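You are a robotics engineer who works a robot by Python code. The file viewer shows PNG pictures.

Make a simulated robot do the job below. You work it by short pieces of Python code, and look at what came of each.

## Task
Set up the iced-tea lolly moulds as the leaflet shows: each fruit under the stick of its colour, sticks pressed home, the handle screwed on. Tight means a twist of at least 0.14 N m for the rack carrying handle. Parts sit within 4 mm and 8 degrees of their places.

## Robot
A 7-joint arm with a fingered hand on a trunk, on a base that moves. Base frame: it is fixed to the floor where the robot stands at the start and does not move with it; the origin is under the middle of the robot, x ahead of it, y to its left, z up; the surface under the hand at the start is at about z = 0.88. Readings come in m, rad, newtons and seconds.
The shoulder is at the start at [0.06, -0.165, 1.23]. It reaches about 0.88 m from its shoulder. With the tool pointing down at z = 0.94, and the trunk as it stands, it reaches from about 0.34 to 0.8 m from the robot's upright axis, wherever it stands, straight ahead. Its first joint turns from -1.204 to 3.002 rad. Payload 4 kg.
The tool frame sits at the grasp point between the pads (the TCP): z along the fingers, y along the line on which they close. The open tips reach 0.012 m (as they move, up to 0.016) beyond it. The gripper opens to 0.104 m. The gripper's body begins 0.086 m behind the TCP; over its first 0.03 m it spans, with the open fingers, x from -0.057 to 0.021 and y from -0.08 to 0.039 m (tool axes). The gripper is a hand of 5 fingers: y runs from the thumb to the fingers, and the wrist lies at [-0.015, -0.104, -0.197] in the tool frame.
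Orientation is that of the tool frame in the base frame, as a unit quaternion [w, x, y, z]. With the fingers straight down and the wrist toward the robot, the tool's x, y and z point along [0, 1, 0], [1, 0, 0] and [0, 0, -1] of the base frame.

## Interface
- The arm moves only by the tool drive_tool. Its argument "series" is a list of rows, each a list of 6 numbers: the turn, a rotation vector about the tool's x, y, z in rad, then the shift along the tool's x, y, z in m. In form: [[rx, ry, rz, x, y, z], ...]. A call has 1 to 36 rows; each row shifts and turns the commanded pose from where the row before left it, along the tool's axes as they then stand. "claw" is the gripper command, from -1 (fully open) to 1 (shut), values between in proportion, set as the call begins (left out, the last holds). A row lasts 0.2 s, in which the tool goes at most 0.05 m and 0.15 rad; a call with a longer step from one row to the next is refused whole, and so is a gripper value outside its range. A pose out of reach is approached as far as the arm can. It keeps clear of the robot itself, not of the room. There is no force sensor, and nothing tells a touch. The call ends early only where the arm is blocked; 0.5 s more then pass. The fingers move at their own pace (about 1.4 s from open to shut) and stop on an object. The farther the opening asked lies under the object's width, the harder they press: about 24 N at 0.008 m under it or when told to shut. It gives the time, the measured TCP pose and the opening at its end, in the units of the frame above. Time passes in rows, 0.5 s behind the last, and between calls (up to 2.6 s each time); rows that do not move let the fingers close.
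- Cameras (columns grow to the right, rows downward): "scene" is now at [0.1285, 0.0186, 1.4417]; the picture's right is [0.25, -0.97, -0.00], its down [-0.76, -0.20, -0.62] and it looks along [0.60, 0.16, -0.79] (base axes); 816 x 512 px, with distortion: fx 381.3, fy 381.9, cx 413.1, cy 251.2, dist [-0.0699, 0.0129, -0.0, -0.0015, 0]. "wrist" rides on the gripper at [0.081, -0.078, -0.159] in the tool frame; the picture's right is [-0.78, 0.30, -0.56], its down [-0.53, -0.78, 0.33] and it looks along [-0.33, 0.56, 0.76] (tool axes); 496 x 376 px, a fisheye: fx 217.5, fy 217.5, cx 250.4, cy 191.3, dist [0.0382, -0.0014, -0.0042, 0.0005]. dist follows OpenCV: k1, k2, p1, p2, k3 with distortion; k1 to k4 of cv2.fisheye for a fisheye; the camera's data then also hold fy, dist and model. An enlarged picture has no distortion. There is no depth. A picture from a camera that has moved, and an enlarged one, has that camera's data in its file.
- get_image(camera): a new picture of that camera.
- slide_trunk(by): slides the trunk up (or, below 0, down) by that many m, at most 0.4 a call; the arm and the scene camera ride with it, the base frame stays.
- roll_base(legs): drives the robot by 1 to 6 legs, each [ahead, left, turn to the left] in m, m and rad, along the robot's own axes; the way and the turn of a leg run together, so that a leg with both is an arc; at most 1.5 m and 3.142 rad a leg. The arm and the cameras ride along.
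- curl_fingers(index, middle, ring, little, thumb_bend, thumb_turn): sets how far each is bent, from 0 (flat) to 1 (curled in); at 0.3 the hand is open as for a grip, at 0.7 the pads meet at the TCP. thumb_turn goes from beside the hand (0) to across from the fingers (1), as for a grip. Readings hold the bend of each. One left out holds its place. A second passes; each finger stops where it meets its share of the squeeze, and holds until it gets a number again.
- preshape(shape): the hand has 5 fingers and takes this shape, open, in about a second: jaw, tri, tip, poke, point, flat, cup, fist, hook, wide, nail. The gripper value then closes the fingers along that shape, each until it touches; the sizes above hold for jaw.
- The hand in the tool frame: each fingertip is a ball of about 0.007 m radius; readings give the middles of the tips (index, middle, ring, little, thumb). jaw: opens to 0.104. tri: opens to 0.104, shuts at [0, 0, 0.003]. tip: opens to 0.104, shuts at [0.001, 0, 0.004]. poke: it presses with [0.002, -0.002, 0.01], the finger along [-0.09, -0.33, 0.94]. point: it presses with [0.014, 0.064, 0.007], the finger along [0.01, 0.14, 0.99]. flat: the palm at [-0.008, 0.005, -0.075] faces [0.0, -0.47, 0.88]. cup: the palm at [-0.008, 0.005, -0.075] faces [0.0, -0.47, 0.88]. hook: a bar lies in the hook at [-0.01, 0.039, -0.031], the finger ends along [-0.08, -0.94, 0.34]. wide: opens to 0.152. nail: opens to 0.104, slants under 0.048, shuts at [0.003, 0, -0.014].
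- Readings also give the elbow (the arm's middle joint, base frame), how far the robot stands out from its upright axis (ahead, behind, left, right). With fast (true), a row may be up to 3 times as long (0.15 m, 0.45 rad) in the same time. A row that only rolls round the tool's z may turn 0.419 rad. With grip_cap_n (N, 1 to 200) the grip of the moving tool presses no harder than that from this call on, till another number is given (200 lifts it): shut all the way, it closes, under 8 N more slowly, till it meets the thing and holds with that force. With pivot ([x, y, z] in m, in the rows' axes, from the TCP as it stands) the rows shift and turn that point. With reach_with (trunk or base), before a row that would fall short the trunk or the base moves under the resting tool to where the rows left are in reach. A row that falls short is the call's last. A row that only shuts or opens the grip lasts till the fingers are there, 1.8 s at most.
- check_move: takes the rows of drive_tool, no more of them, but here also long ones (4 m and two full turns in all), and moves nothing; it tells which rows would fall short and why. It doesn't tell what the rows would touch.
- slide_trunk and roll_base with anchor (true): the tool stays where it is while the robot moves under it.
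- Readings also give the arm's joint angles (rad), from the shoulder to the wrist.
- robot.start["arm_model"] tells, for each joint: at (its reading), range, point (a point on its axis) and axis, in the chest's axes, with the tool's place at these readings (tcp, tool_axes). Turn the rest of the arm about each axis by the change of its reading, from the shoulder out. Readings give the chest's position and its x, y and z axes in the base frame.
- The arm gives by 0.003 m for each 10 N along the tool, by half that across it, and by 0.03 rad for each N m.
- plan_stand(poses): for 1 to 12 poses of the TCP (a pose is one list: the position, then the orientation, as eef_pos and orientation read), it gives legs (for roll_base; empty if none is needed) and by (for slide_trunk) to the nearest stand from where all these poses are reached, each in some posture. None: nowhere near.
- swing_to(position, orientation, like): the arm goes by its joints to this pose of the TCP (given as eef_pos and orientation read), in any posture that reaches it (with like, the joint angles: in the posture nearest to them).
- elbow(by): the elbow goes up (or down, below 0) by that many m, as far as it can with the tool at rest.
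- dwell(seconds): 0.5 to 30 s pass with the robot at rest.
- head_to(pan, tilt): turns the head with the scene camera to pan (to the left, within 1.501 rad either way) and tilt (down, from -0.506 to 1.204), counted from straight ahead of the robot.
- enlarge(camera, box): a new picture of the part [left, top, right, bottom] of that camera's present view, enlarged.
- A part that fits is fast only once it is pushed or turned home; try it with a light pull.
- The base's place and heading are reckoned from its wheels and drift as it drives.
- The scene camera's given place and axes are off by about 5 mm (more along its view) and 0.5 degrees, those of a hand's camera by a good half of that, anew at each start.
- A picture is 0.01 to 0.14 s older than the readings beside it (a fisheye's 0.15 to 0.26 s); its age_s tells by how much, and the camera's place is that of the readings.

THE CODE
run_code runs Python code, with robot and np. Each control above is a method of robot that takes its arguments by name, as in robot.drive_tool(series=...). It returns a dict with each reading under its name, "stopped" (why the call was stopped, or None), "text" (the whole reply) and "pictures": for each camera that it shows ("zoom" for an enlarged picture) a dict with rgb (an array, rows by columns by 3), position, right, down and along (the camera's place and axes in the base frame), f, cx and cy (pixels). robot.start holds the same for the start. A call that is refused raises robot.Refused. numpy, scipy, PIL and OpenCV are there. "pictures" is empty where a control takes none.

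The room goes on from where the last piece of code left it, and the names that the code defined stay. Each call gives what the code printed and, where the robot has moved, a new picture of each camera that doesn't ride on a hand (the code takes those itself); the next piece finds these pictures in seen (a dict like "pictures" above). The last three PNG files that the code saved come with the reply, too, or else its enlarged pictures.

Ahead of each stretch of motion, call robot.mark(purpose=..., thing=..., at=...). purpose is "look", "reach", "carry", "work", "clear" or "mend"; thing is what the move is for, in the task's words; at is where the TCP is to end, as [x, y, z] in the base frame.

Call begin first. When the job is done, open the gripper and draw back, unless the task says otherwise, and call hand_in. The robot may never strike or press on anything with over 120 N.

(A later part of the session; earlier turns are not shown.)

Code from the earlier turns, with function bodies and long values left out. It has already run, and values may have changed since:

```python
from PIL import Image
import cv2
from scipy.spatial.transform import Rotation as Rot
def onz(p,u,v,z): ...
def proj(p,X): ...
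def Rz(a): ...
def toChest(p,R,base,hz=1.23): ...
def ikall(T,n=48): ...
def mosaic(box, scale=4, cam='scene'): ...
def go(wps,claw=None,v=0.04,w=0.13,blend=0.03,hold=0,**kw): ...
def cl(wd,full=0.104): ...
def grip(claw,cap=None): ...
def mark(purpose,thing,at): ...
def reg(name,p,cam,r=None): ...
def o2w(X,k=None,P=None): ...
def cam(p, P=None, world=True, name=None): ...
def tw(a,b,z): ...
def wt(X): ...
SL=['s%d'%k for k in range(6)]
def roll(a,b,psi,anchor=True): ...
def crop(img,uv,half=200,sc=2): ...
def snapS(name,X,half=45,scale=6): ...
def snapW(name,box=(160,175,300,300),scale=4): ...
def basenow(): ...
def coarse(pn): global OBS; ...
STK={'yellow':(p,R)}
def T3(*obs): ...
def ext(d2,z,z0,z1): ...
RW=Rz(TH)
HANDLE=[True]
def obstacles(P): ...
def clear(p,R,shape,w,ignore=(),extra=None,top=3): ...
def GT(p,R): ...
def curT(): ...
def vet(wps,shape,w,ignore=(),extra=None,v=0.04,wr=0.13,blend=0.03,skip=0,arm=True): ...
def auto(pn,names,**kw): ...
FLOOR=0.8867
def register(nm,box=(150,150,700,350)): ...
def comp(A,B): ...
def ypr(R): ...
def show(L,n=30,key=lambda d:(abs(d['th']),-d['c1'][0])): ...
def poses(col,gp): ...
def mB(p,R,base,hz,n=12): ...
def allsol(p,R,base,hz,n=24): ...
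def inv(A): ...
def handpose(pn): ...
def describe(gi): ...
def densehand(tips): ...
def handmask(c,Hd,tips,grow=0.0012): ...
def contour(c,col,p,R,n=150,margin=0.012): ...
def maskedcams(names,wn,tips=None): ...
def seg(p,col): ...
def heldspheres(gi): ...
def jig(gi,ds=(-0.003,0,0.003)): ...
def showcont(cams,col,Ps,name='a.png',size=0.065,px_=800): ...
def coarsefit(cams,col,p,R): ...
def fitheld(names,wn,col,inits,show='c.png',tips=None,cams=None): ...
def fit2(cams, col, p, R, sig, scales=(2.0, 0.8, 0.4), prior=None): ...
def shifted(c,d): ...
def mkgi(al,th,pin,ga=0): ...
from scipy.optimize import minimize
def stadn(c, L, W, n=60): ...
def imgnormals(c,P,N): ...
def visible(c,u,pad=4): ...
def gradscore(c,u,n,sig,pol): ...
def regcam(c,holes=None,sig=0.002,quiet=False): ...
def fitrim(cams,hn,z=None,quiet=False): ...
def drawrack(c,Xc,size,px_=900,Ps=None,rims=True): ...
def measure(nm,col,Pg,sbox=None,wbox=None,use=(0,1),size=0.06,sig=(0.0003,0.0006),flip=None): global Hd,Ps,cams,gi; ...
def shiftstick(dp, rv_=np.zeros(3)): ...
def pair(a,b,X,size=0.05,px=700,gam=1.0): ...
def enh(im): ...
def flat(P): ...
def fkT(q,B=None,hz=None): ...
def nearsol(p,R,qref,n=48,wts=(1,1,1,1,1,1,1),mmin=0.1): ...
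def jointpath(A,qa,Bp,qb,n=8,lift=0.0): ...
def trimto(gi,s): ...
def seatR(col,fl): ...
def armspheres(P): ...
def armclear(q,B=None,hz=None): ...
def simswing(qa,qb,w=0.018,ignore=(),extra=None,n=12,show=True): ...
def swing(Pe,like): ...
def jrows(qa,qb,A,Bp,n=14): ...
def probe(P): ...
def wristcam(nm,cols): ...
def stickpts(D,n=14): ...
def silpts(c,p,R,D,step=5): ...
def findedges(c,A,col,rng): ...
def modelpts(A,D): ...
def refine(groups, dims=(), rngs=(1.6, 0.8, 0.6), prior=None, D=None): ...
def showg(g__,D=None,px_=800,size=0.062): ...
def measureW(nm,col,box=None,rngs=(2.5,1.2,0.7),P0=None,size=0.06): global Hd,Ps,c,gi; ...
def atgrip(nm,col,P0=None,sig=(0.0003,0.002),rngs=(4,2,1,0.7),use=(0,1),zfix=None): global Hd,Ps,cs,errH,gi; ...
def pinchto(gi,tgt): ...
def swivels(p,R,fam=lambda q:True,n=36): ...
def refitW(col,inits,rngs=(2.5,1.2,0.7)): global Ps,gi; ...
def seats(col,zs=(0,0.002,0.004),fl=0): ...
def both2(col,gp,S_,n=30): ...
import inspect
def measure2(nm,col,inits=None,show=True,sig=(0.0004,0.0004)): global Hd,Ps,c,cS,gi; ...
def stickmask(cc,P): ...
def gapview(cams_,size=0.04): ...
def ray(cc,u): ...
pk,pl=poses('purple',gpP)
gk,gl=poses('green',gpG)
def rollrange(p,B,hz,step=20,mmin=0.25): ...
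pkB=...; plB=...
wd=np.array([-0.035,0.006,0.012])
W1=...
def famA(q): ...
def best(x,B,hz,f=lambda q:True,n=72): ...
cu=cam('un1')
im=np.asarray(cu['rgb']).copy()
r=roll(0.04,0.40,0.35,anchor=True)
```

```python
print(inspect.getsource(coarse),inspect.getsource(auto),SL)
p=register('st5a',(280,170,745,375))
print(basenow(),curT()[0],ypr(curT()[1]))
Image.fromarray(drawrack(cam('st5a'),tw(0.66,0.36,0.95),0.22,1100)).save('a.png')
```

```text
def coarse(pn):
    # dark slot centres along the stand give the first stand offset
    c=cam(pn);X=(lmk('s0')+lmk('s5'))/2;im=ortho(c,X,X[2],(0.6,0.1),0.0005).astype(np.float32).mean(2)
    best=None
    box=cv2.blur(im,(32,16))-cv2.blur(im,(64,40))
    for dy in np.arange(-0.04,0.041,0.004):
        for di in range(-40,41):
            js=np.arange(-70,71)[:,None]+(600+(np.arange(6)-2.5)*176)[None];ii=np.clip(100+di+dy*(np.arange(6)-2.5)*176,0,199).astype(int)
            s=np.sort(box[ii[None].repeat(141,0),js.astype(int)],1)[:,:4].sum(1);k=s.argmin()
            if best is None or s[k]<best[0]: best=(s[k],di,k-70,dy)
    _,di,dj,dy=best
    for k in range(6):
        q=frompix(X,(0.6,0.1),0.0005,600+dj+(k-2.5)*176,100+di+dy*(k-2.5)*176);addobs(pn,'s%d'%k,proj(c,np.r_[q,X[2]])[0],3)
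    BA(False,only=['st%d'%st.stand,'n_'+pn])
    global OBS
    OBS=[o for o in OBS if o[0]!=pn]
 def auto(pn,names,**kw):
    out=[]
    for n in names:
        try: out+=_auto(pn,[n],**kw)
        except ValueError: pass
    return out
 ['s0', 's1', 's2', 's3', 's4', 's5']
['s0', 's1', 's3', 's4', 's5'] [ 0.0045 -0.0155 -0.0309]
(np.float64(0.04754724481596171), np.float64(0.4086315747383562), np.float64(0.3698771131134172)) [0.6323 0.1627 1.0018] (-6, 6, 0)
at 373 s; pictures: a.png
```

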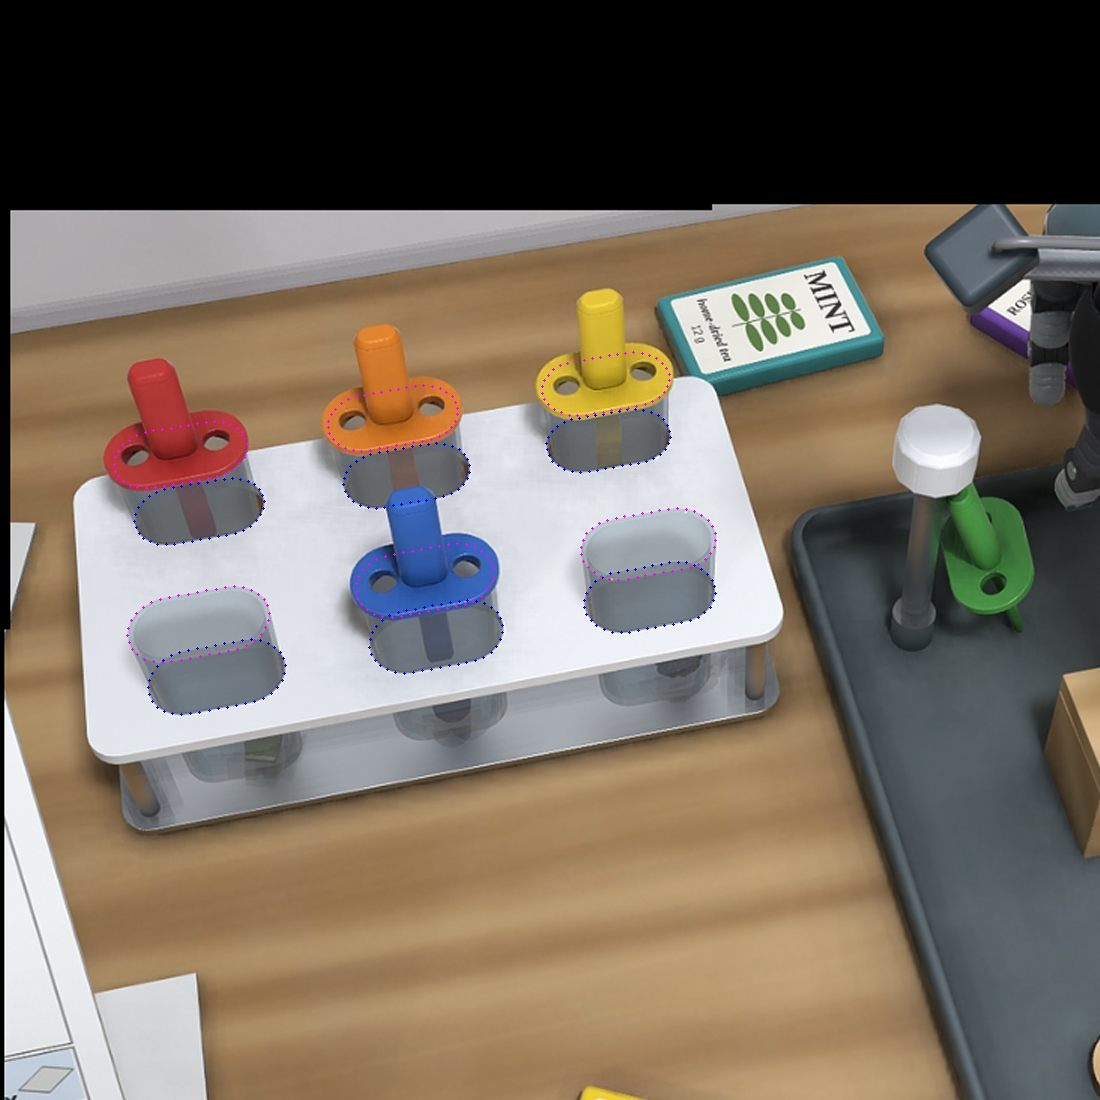

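```python
Pg=STK['green']
snapS('g1',Pg[0]+[0,0,0.02],half=42);snapW('g1w',(120,100,330,320),4);cs,Hd=maskedcams(('g1','g1w'),'g1w')
g1,_,info=refine([dict(cams=cs,col='green',P=Pg,sig=[0.0003,0.002])],rngs=(4,2,1,0.7));g__=g1[0];Ps=g__['P'];nu=g__['nu'][-1];gi=comp(inv(Hd),(Ps[0]+nu,Ps[1]))
print(info,wt(Ps[0]),RW.T@Ps[1],describe(gi),nu*1000)
Image.fromarray(showg(g__,size=0.085)).save('c.png')
```

```text
[(71, 0.04), (90, 0.04)] [0.6292 0.1863 0.9346] [[ 0.9917 -0.1218 -0.0401]
 [-0.128  -0.925  -0.3578]
 [ 0.0065  0.3599 -0.9329]] al 269.0 th -26.8 skew -0.1 pinch in stick frame mm [  6.7  43.4 -50.8] [-0.4554  0.6247  1.1398]
at 373 s; pictures: c.png
```

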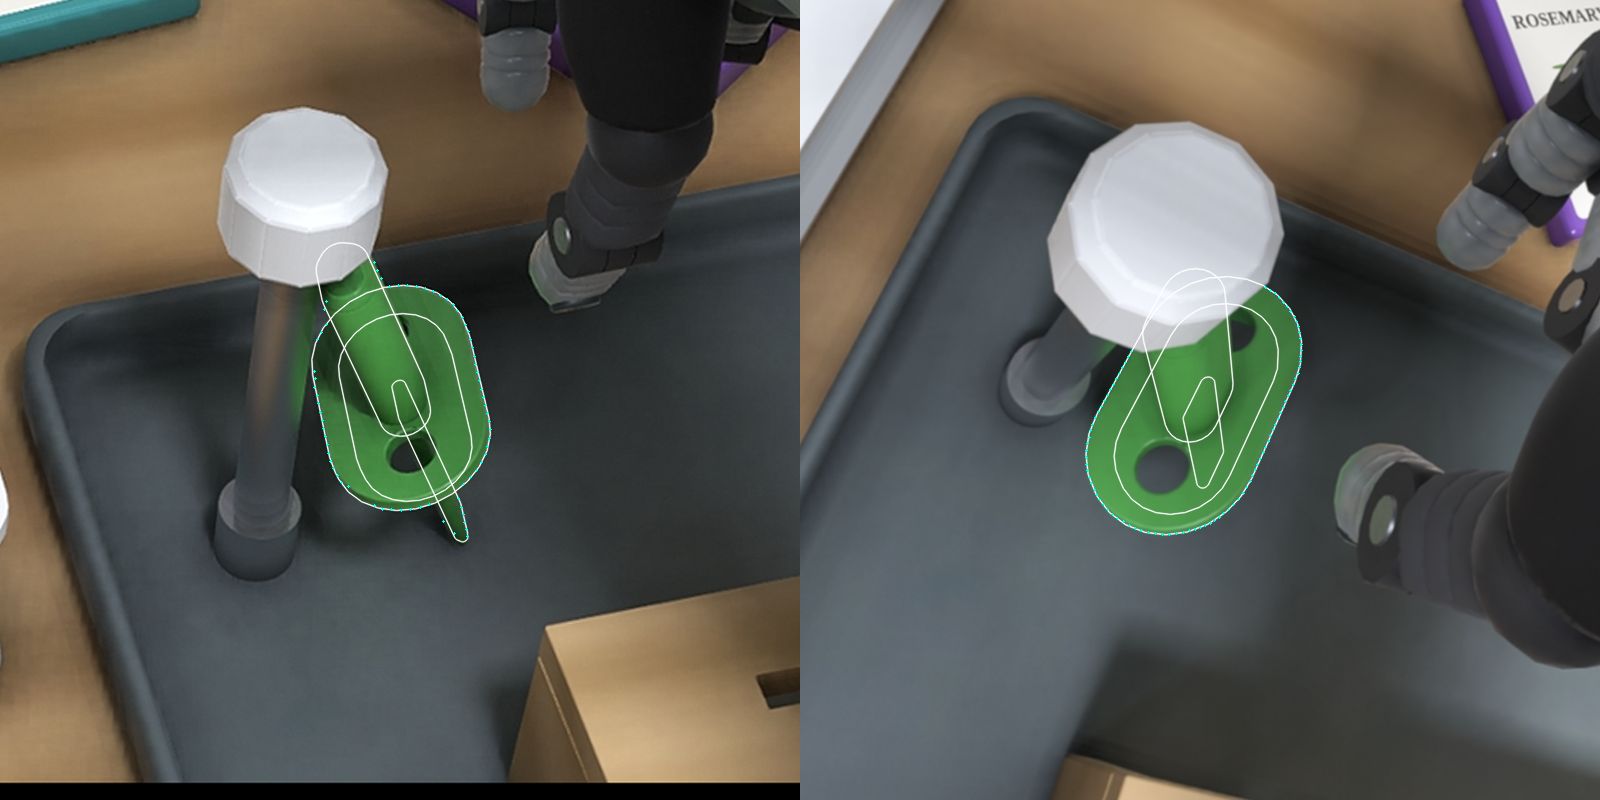

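```python
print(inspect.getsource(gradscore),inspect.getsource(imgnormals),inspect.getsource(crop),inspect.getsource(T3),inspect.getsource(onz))
STK['green']=Ps
snapS('h1',tw(0.631,0.2135,0.95),half=40);cH=[cam('h1'),dict(cs[1])];cH[1]['position']=cH[1]['position']-nu
ims=[]
for cc in cH:
    X=tw(0.631,0.2135,0.955);px=cc['f']/((X-cc['position'])@cc['along'])/1000;half=int(0.075*px*1000);im,fm=crop(cc['rgb'],proj(cc,X)[0],half,450/half)
    ims.append(cv2.resize(np.clip((im/255.)**0.6*300-30,0,255).astype('uint8'),(900,900)))
Image.fromarray(np.hstack(ims)).save('a.png')
```

```text
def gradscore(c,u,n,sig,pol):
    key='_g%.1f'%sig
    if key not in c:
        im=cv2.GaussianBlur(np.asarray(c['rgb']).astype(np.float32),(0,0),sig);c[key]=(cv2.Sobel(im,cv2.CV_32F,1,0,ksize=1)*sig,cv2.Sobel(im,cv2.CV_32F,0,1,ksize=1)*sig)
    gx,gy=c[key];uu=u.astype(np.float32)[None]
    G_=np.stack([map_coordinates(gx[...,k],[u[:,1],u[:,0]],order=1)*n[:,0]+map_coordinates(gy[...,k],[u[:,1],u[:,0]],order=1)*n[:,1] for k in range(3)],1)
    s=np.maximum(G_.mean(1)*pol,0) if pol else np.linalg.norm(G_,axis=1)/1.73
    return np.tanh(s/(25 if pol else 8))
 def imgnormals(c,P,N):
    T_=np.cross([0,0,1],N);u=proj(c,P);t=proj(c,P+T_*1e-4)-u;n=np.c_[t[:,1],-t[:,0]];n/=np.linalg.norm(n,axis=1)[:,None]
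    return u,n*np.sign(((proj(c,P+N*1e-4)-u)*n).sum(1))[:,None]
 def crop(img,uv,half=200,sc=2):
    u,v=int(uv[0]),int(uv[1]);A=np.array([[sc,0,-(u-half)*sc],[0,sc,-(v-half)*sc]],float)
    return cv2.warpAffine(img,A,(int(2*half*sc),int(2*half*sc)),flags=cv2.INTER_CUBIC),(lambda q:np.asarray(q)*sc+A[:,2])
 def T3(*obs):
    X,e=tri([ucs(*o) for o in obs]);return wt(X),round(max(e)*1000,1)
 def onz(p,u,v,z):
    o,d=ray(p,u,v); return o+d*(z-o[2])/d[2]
at 373 s; pictures: a.png
```

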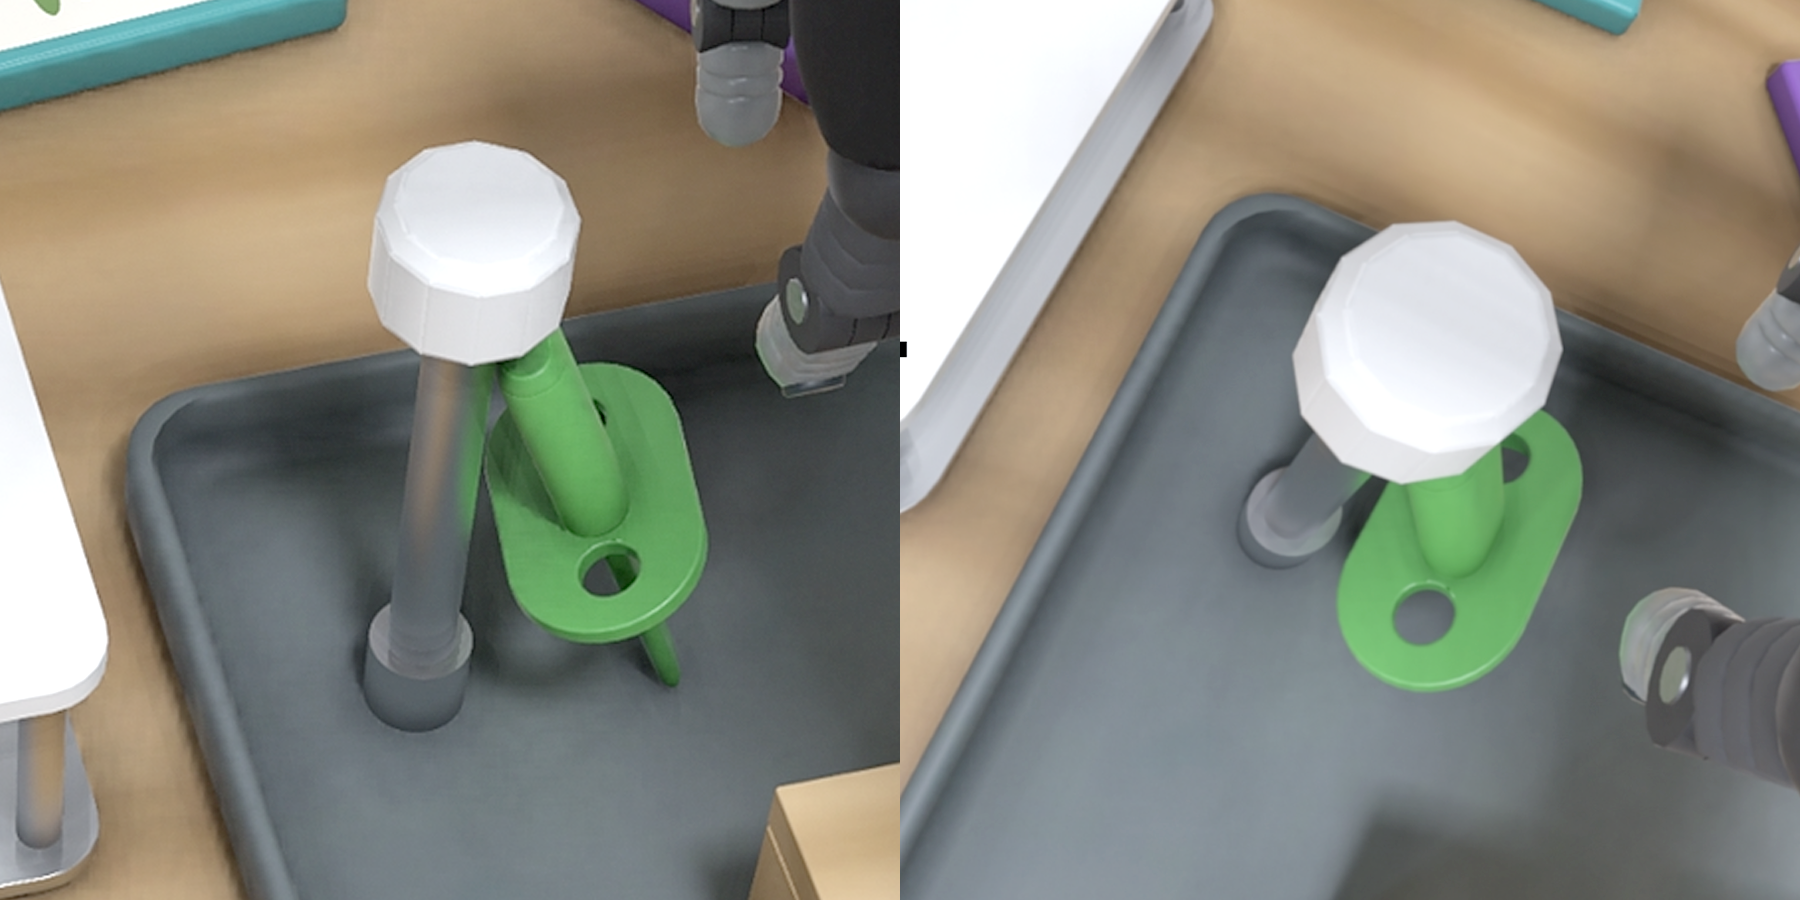

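```python
def ray(p,u,v):
    d_=np.array(p['along'])+(u-p['cx'])/p['f']*np.array(p['right'])+(v-p['cy'])/p['f']*np.array(p['down']);return np.array(p['position']),d_/np.linalg.norm(d_)
HD=dict(rs=0.0098,hs=0.0165,rsh=0.006,k0=0.106,k1=0.123,k2=0.127,rk=0.0172,rt=0.0135)
def ring(r,z,n=36,ph=0): t=ph+np.arange(n)*2*np.pi/n;return np.c_[r*np.cos(t),r*np.sin(t),np.full(n,z)]
def hparts(D_): return [np.vstack([ring(D_['rs'],0),ring(D_['rs'],D_['hs'])]),np.vstack([ring(D_['rsh'],D_['hs']),ring(D_['rsh'],D_['k0'])]),np.vstack([ring(D_['rk'],D_['k0'],12),ring(D_['rk'],D_['k1'],12),ring(D_['rt'],D_['k2'],12)])]
def hullpts(u,n):
    h_=cv2.convexHull(u.astype(np.float32),returnPoints=False)[:,0];V=u[h_];E=np.roll(V,-1,0)-V;Ls=np.linalg.norm(E,axis=1);S=np.r_[0,np.cumsum(Ls)]
    s=(np.arange(n)+0.5)/n*S[-1];i=np.searchsorted(S,s)-1;t=(s-S[i])/Ls[i];return h_[i],np.roll(h_,-1)[i],t,V
def hsil(cc,P,D_,parts=(0,1,2),ns=(70,110,90),zmin=None):
    # samples (part, vertex a, vertex b, t) on the visible outline
    Q=[q@P[1].T+P[0] for q in hparts(D_)];U_=[proj(cc,q) for q in Q];HV=[hullpts(u,n) for u,n in zip(U_,ns)];out=[]
    for k in parts:
        ia,ib,t,V=HV[k];u=U_[k][ia]*(1-t[:,None])+U_[k][ib]*t[:,None];ok=visible(cc,u,6)
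        for j in range(k+1,3): ok&=np.array([cv2.pointPolygonTest(HV[j][3].astype(np.float32),(float(x),float(y)),True)<-4 for x,y in u])
        if k==1: ok&=np.abs(hparts(D_)[1][ia,2]-hparts(D_)[1][ib,2])>0.01
        if zmin is not None: ok&=(Q[k][ia,2]*(1-t)+Q[k][ib,2]*t)>zmin
        out.append((k,ia[ok],ib[ok],t[ok]))
    return out
def hscore(cc,P,D_,S,sg):
    Hp=hparts(D_);tot=0
    for k,ia,ib,t in S:
        if len(t)==0: continue
        u=proj(cc,Hp[k]@P[1].T+P[0]);e=u[ib]-u[ia];n=np.c_[e[:,1],-e[:,0]];n/=np.linalg.norm(n,axis=1)[:,None]+1e-9
        tot+=gradscore(cc,u[ia]+e*t[:,None],n,sg,0).sum()
    return tot
def hfit(cams_,P,dims=(),scales=(1.2,0.6,0.3),free=(0,1,2,3,4,5),nusig=None,D_=None,parts=(0,1,2),quiet=False):
    D_=dict(D_ or HD);p,R=P;nu=np.zeros((len(cams_),3));free=list(free)
    for s_ in scales:
        S=[hsil(cc,(p+v,R),D_,parts) for cc,v in zip(cams_,nu)];sgs=[round(max(1.0,s_*cc['f']/((p+R[:,2]*0.06-cc['position'])@cc['along'])/1000),1) for cc in cams_]
        nn=3*len(cams_) if nusig else 0
        def unpack(x):
            y=np.zeros(6);y[free]=x[:len(free)];Q=Rot.from_rotvec([y[3]/60,y[4]/60,0]).as_matrix();m=R[:,2]*0.06
            Pn=(p+m-Q@m+y[:3]/1000,Q@R@Rz(y[5]/17));Dn=dict(D_);Dn.update({k:D_[k]+v/1000 for k,v in zip(dims,x[len(free):])})
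            return Pn,Dn,nu+(x[len(free)+len(dims):].reshape(-1,3)/1000 if nn else 0)
        def f(x):
            Pn,Dn,nv=unpack(x);return -sum(hscore(cc,(Pn[0]+v,Pn[1]),Dn,S_,sg) for cc,S_,sg,v in zip(cams_,S,sgs,nv))+(0.5*((nv/np.array(nusig)[:,None])**2).sum() if nn else 0)
        o_=minimize(f,np.zeros(len(free)+len(dims)+nn),method='L-BFGS-B',options=dict(eps=0.03,maxiter=60));(p,R),D_,nu=unpack(o_.x)
    n=sum(len(x[3]) for S_ in S for x in S_)
    if not quiet: print('score',round(-o_.fun/n,3),n,'foot',wt(p),'axis',(RW.T@R[:,2]).round(4),'phase deg',round(np.degrees(np.arctan2(*(RW.T@R[:,0])[[1,0]]))%30,1),{k:round(D_[k]*1000,1) for k in dims},(nu*1000).round(1).tolist() if nusig else '')
    return (p,R),D_,nu,-o_.fun/n
def hshow(cams_,P,D_=None,nu=None,size=0.075,zc=0.065,px_=800):
    ims=[]
    for i,cc in enumerate(cams_):
        p=P[0]+(0 if nu is None else nu[i]);X=p+P[1][:,2]*zc;px=cc['f']/((X-cc['position'])@cc['along'])/1000;half=int(size*px*1000);im,fm=crop(cc['rgb'],proj(cc,X)[0],half,px_/2/half)
        for q in hparts(D_ or HD):
            u=proj(cc,q@P[1].T+p);ia,ib,t,V=hullpts(u,90)
            for x in fm(u[ia]*(1-t[:,None])+u[ib]*t[:,None]): cv2.circle(im,(int(round(x[0])),int(round(x[1]))),1,(255,0,0),-1)
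        ims.append(cv2.resize(im,(px_,px_)))
    return np.hstack(ims)
for cc in cH: cc['cols']=('green',);cc.pop('occ',None)
Image.fromarray(hshow(cH,(tw(0.631,0.2135,FLOOR),RW.copy()))).save('a.png')
```

```text
at 373 s; pictures: a.png
```

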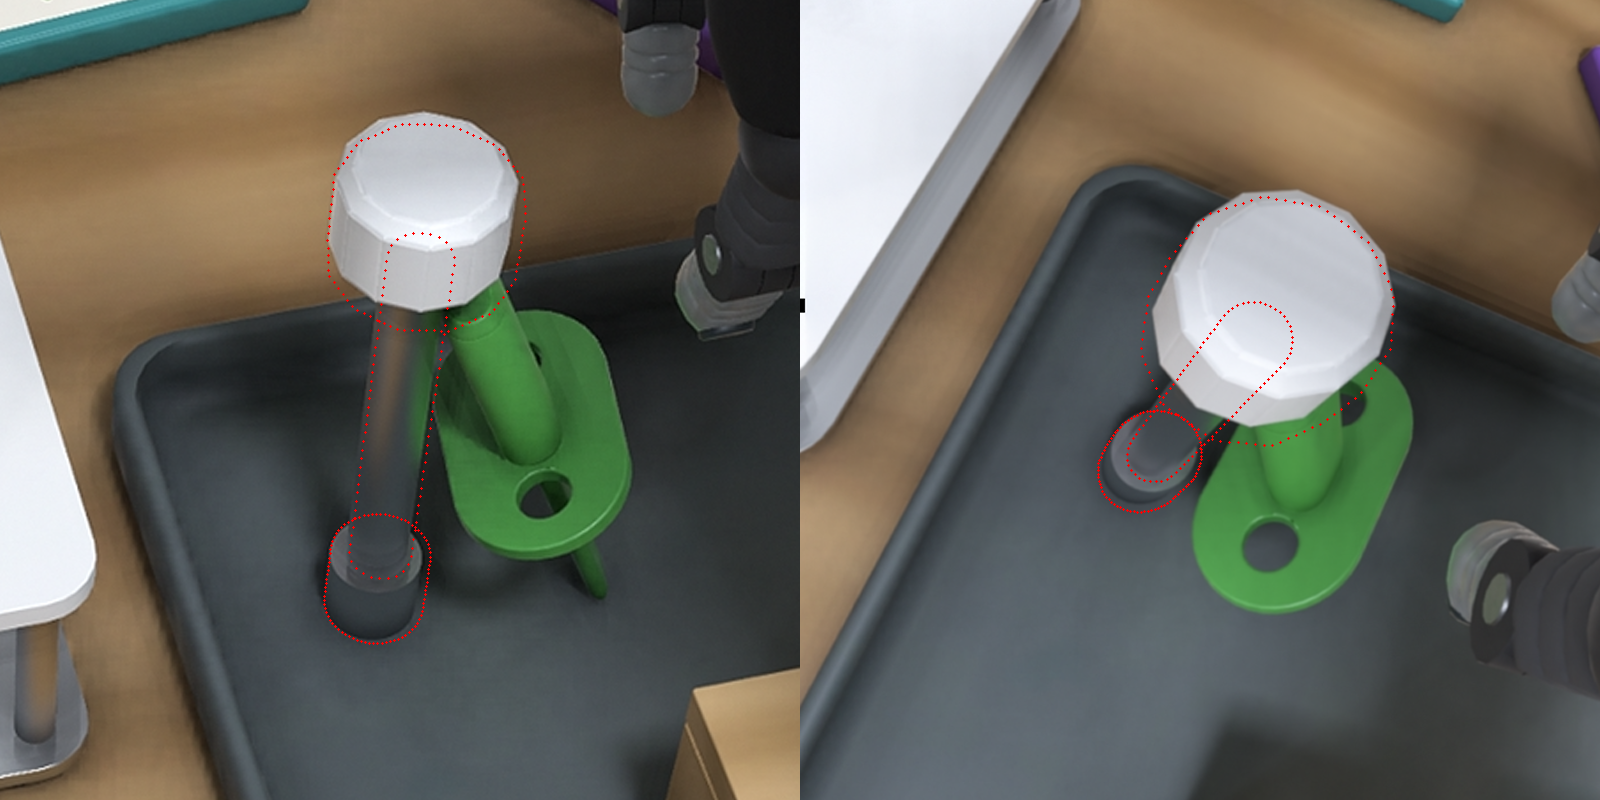

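```python
D0=dict(rs=0.009,hs=0.015,rsh=0.006,k0=0.110,k1=0.127,k2=0.130,rk=0.0162,rt=0.013);res=[]
for ph in (0,10,20):
    res.append(hfit(cH,(tw(0.6315,0.2142,FLOOR),RW@Rz(np.radians(ph))),dims=('rs','hs','rsh','k0','k1','k2','rk','rt'),free=(0,1,5),D_=D0,nusig=(0.0004,0.0008)))
PH,Dh,nuh,_=max(res,key=lambda x:x[3]);Image.fromarray(hshow(cH,PH,Dh,nuh)).save('a.png')
```

```text
score 0.91 323 foot [0.6311 0.2143 0.8867] axis [0. 0. 1.] phase deg 1.1 {'rs': np.float64(8.8), 'hs': np.float64(17.3), 'rsh': np.float64(5.9), 'k0': np.float64(111.1), 'k1': np.float64(127.3), 'k2': np.float64(130.1), 'rk': np.float64(15.9), 'rt': np.float64(13.1)} [[-0.0, 0.1, -0.1], [0.4, -0.1, 0.2]]
score 0.916 323 foot [0.6312 0.2143 0.8867] axis [0. 0. 1.] phase deg 11.2 {'rs': np.float64(8.9), 'hs': np.float64(17.5), 'rsh': np.float64(5.9), 'k0': np.float64(110.9), 'k1': np.float64(127.1), 'k2': np.float64(130.1), 'rk': np.float64(16.1), 'rt': np.float64(13.2)} [[-0.0, 0.0, -0.1], [0.4, -0.2, 0.2]]
score 0.916 324 foot [0.6312 0.2143 0.8867] axis [0. 0. 1.] phase deg 18.6 {'rs': np.float64(9.0), 'hs': np.float64(17.3), 'rsh': np.float64(5.9), 'k0': np.float64(111.2), 'k1': np.float64(127.2), 'k2': np.float64(130.1), 'rk': np.float64(16.1), 'rt': np.float64(13.1)} [[-0.1, 0.0, -0.1], [0.4, -0.2, 0.1]]
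at 373 s; pictures: a.png
```

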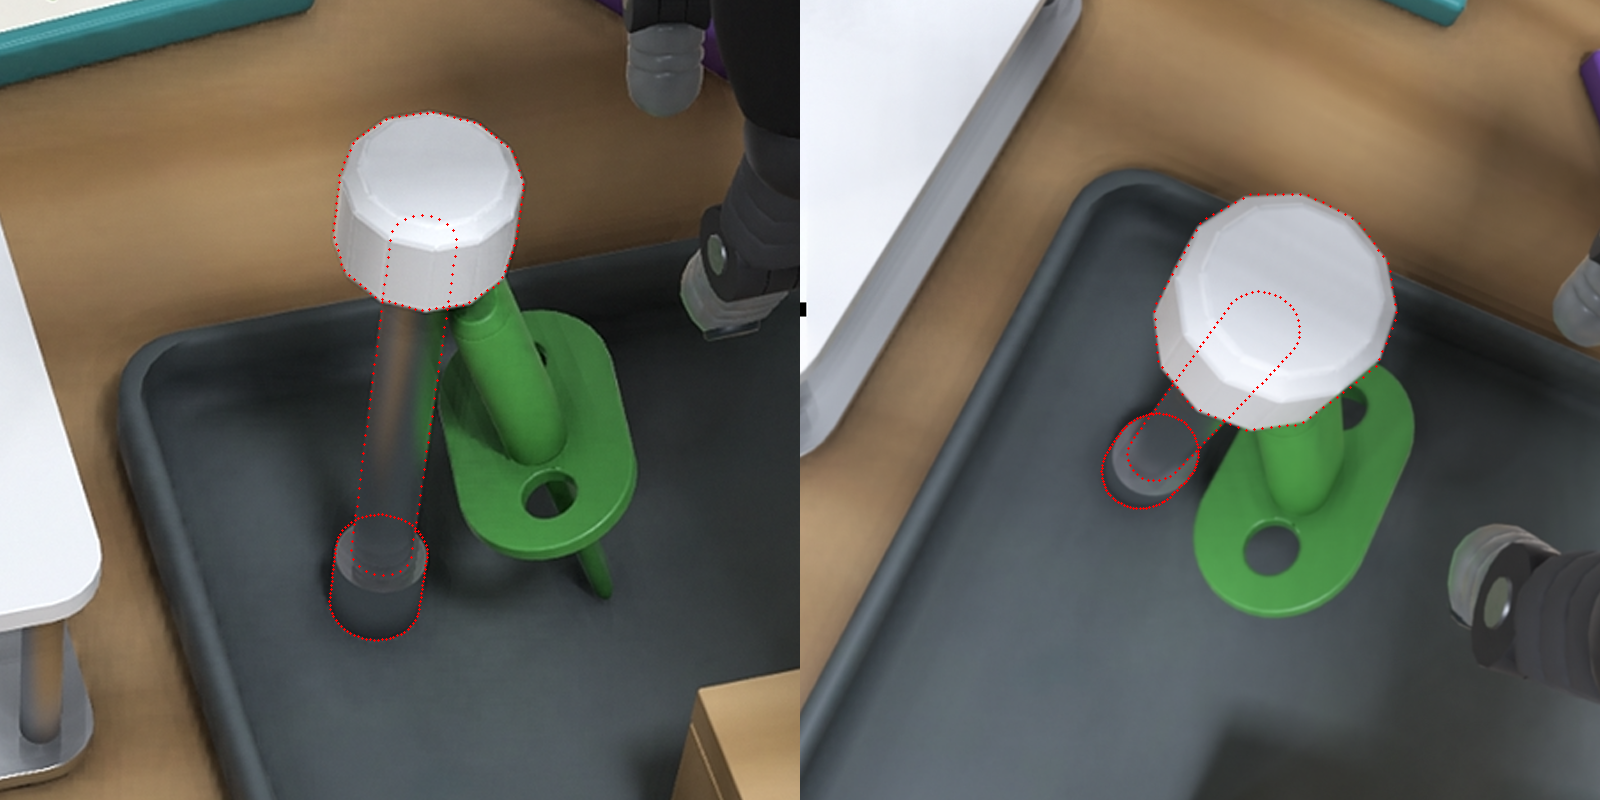

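```python
HD=dict(rs=0.009,hs=0.016,rsh=0.006,k0=0.111,k1=0.127,k2=0.130,rk=0.016,rt=0.013);HP=np.array([0.6312,0.2143])
_obs0=obstacles
def obstacles(P):
    O=_obs0(P)
    if HANDLE[0]:
        r=np.linalg.norm(P[:,:2]-HP,axis=1);z0=HANDLE[1] if len(HANDLE)>1 else FLOOR
        O['handle']=np.min([ext(r-0.006,P[:,2],z0,z0+0.12),ext(r-0.009,P[:,2],z0,z0+0.017),ext(r-0.016,P[:,2],z0+0.111,z0+0.130)],0)
    return O
for th,s_ in ((-24,0.024),(-27,0.024),(-27,0.021),(-22,0.021),(-20,0.024)):
    a_,b_=poses('green',(270,th,s_,0,0));print(th,s_,ypr(a_[1]),clear(*a_,'tip',0.033,top=3),clear(*a_,'tip',0.015,ignore=('green stick',),top=2),'|',clear(*b_,'tip',0.034,ignore=('green stick',),top=2))
```

```text
-24 0.024 (-7, 3, 0) [(5.9, 'handle', 'index'), (6.5, 'green stick', 'thumb'), (42.7, 'stand', 'thumb')] [(4.4, 'handle', 'index'), (49.0, 'stand', 'thumb')] | [(12.3, 'red stick', 'little'), (15.7, 'mould FL', 'index')]
-27 0.024 (-7, 6, 0) [(6.5, 'green stick', 'thumb'), (7.4, 'handle', 'index'), (42.4, 'stand', 'thumb')] [(6.0, 'handle', 'index'), (48.7, 'stand', 'thumb')] | [(9.1, 'red stick', 'little'), (15.7, 'mould FL', 'thumb')]
-27 0.021 (-7, 6, 0) [(6.5, 'green stick', 'thumb'), (7.0, 'handle', 'index'), (40.6, 'stand', 'thumb')] [(5.5, 'handle', 'index'), (46.8, 'stand', 'thumb')] | [(7.7, 'red stick', 'little'), (12.7, 'mould FL', 'thumb')]
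-22 0.021 (-7, 1, 0) [(4.3, 'handle', 'index'), (6.5, 'green stick', 'thumb'), (41.2, 'stand', 'thumb')] [(2.7, 'handle', 'index'), (47.5, 'stand', 'thumb')] | [(12.6, 'mould FL', 'index'), (12.7, 'red stick', 'little')]
-20 0.024 (-7, -1, 0) [(4.1, 'handle', 'middle'), (6.5, 'green stick', 'thumb'), (42.9, 'stand', 'thumb')] [(2.6, 'handle', 'index'), (49.4, 'stand', 'thumb')] | [(15.6, 'mould FL', 'index'), (15.7, 'red stick', 'little')]
at 373 s; pictures: none, as the robot has not moved
```

```python
tgt=pinchto(gi,(0,0,-0.025));p0,R0=curT();print(tgt,p0)
W1=[GT([tgt[0],0.168,0.975],R0),GT(tgt+[0,-0.007,0.001],R0)]
vet(W1,'tip',0.034,v=0.01,blend=0.012)
r=go(W1,v=0.012,blend=0.012,claw=cl(0.036))
atgrip('g2','green')
Image.fromarray(hshow([cam('g2'),cs[1]],PH,size=0.07,zc=0.085)).save('a.png')
```

```text
[0.6297 0.1945 0.9621] [0.6323 0.1627 1.0018]
7 rows; least clearances [((8.4, 'green stick', 'index'), 6), ((9.8, 'green stick', 'thumb'), 5), ((14.3, 'green stick', 'thumb'), 4)]
every row is in reach

t 374.6 pos [0.6    0.2557 0.9624] err mm [-0.8  0.  -0.7] rot [ 0. -0.  0.] w 0.0328 q [-0.068, 0.428, 0.396, 1.831, 0.375, -1.251, 0.267]  
[(52, 0.07), (69, 0.03)] [0.6283 0.1868 0.936 ] al 268.5 th -26.1 skew 0.1 pinch in stick frame mm [  0.1   7.  -24. ] tips in stick frame [[26.2, 7.0, -23.0], [-24.8, 8.1, -23.8]] nu [-0.6  1.7 -0.9] true-cmd [-0.2  0.3  1.3] elbow [0.21 0.14 1.07]
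at 375 s; pictures: scene, c.png, a.png
```

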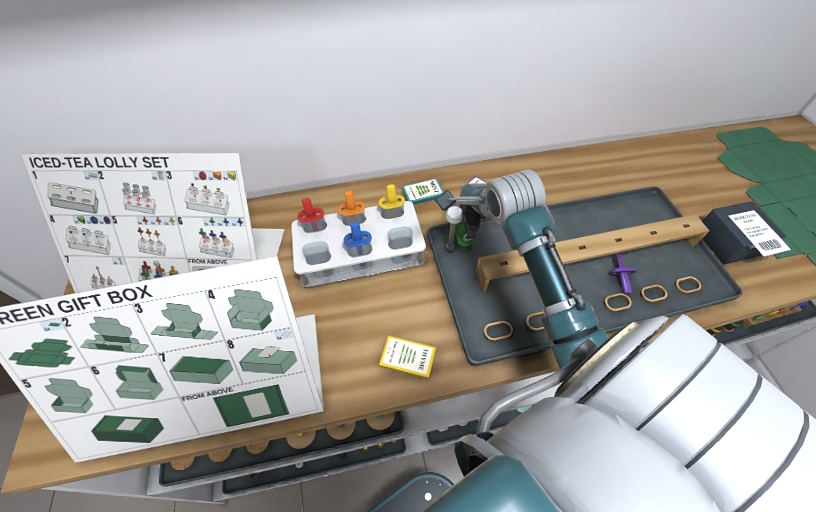

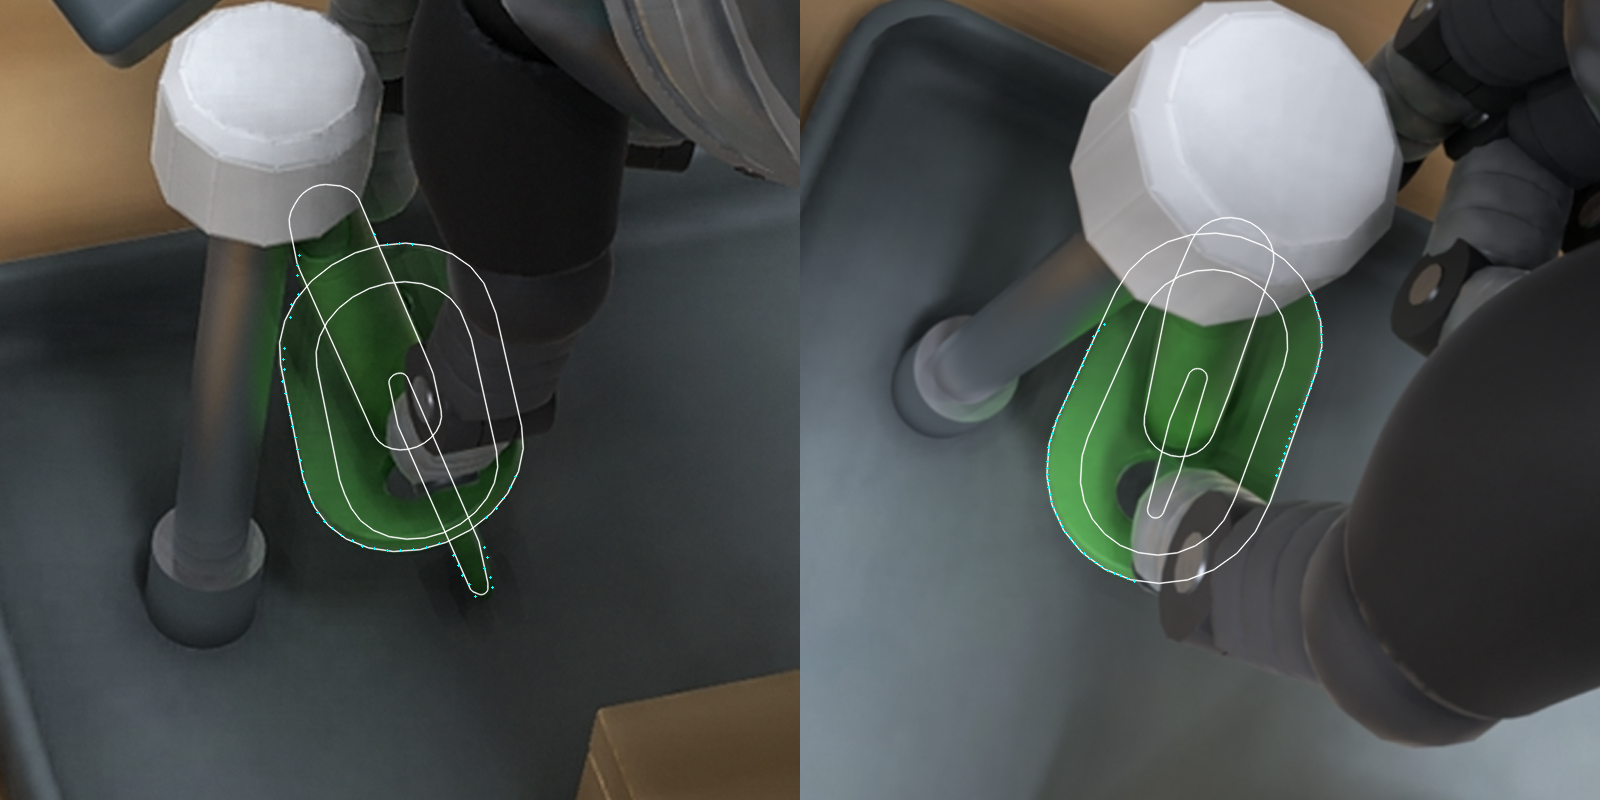

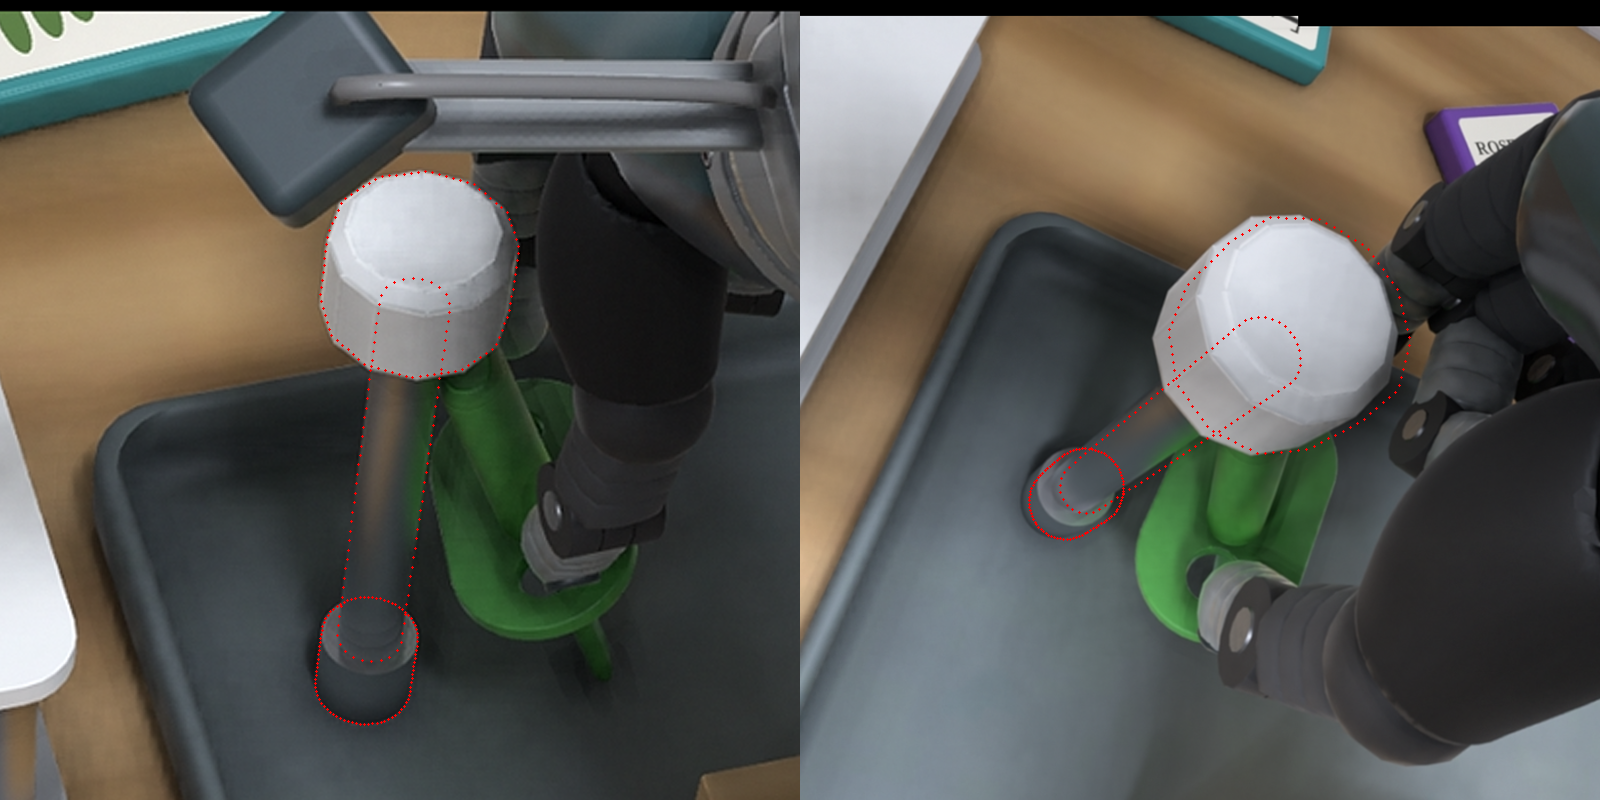

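```python
tgt=pinchto(gi,(0,-0.0004,-0.0245));p0,R0=curT();print((tgt-p0)*1000,clear(tgt+errH,R0,'tip',0.034,top=3))
r=go([GT(tgt,R0)],v=0.004)
atgrip('g3','green')
```

```text
[ 0.8333  7.1066 -2.1069] [(7.2, 'green stick', 'index'), (8.0, 'handle', 'index'), (42.8, 'stand', 'thumb')]
t 375.4 pos [0.6008 0.2635 0.9615] err mm [-0.   0.6  0.5] rot [0. 0. 0.] w 0.0328 q [-0.059, 0.419, 0.38, 1.831, 0.36, -1.253, 0.276]  
[(55, 0.09), (56, 0.03)] [0.628 0.187 0.936] al 269.2 th -26.2 skew -0.5 pinch in stick frame mm [  0.1   1.4 -25.8] tips in stick frame [[26.1, 1.7, -25.1], [-24.9, 2.2, -25.4]] nu [-1.   1.1 -2.2] true-cmd [-0.2 -0.7  3.2] elbow [0.21 0.14 1.07]
at 375 s; pictures: scene, c.png
```

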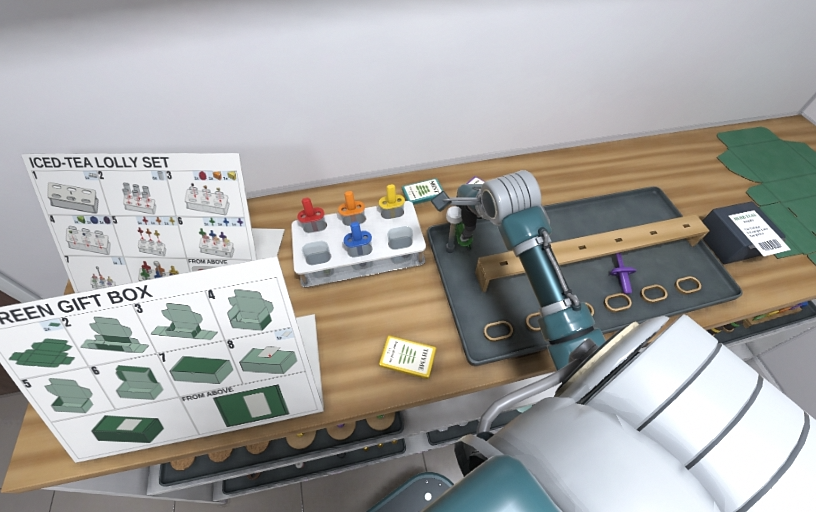

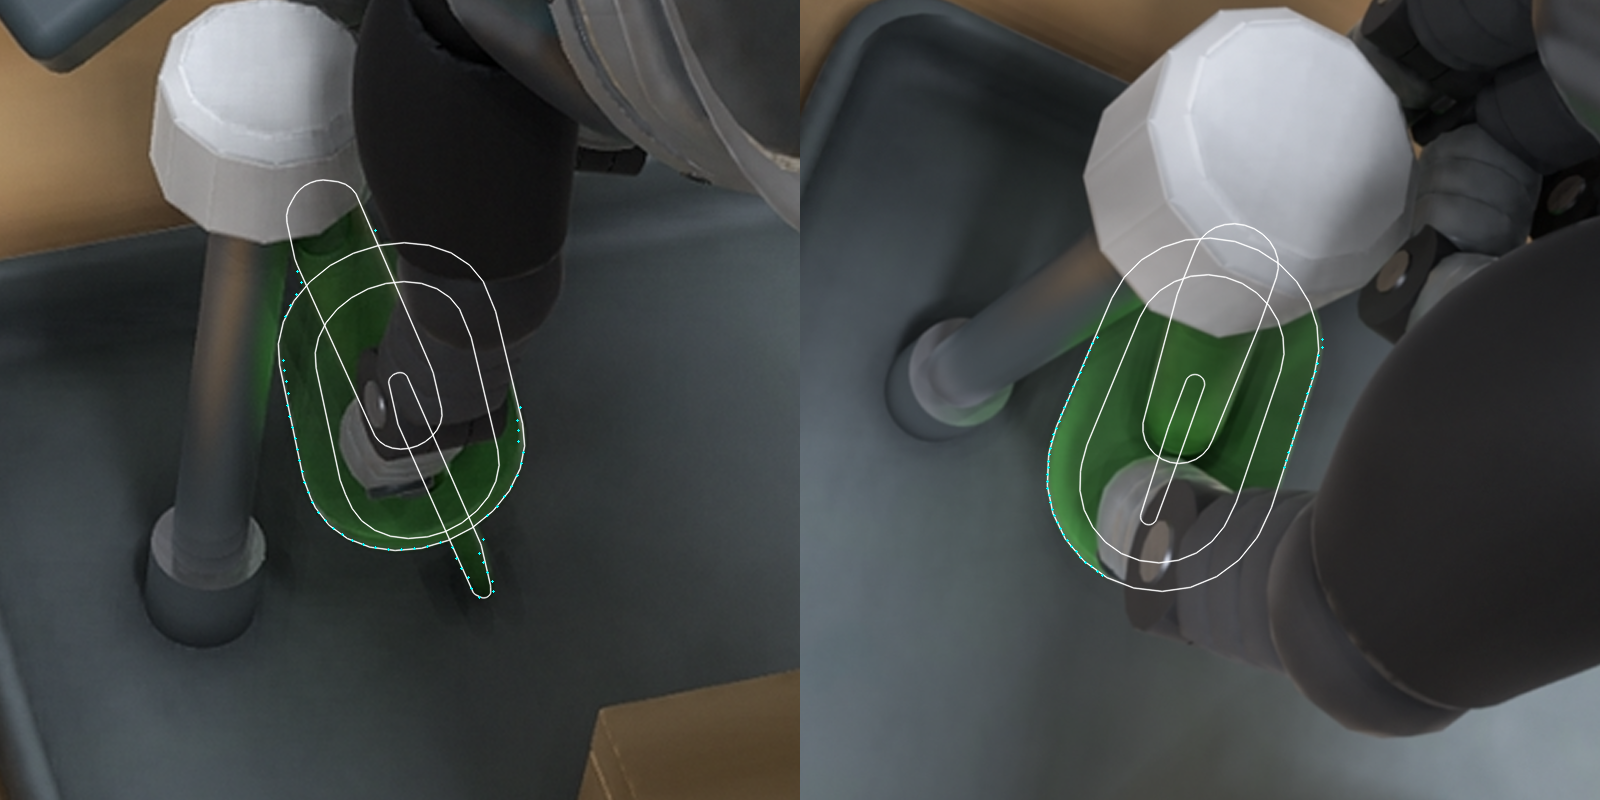

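```python
r=grip(1,cap=12)
mark('carry','green stick',GT(*gl)[0])
p0,R0=curT()
r=go([GT(p0+[0,-0.012,0.004],R0),GT(p0+[-0.002,-0.035,0.03],R0),GT(p0+[-0.004,-0.04,0.055],R0)],v=0.014,blend=0.008)
snapW('g4w',(140,140,330,320),4);Hd=handpose('g4w')
atgrip('g4','green',P0=comp(Hd,mkgi(269.2,-26.2,(0,0,-0.025))))
```

```text
t 376.9 pos [0.6007 0.2632 0.9615] err mm [-0.1  0.3  0.5] rot [0. 0. 0.] w 0.0125 q [-0.059, 0.419, 0.38, 1.831, 0.36, -1.253, 0.276]  
bend [0.65, 0.96, 0.98, 0.99, 0.65, 1.0] tips [[0.0013, 0.0134, 0.0047], [-0.0086, -0.0045, -0.0525], [-0.0254, -0.0071, -0.0596], [-0.036, -0.0081, -0.0661], [-0.0002, -0.0141, 0.0027]]
t 378.7 pos [0.6027 0.2207 1.0164] err mm [ 1.5 -2.   0.4] rot [ 0.    -0.003 -0.   ] w 0.0122 q [-0.072, 0.522, 0.494, 1.894, 0.49, -1.37, 0.248]  
[(60, 0.04), (85, 0.04)] [0.6265 0.145  0.9905] al 273.5 th -25.3 skew -1.4 pinch in stick frame mm [ -1.   -0.2 -23.8] tips in stick frame [[13.7, -0.7, -23.5], [-13.9, -0.1, -24.0]] nu [-1.4  0.6  1.1] true-cmd [ 1.6 -2.3  0.5] elbow [0.22 0.11 1.09]
at 379 s; pictures: scene, c.png
```

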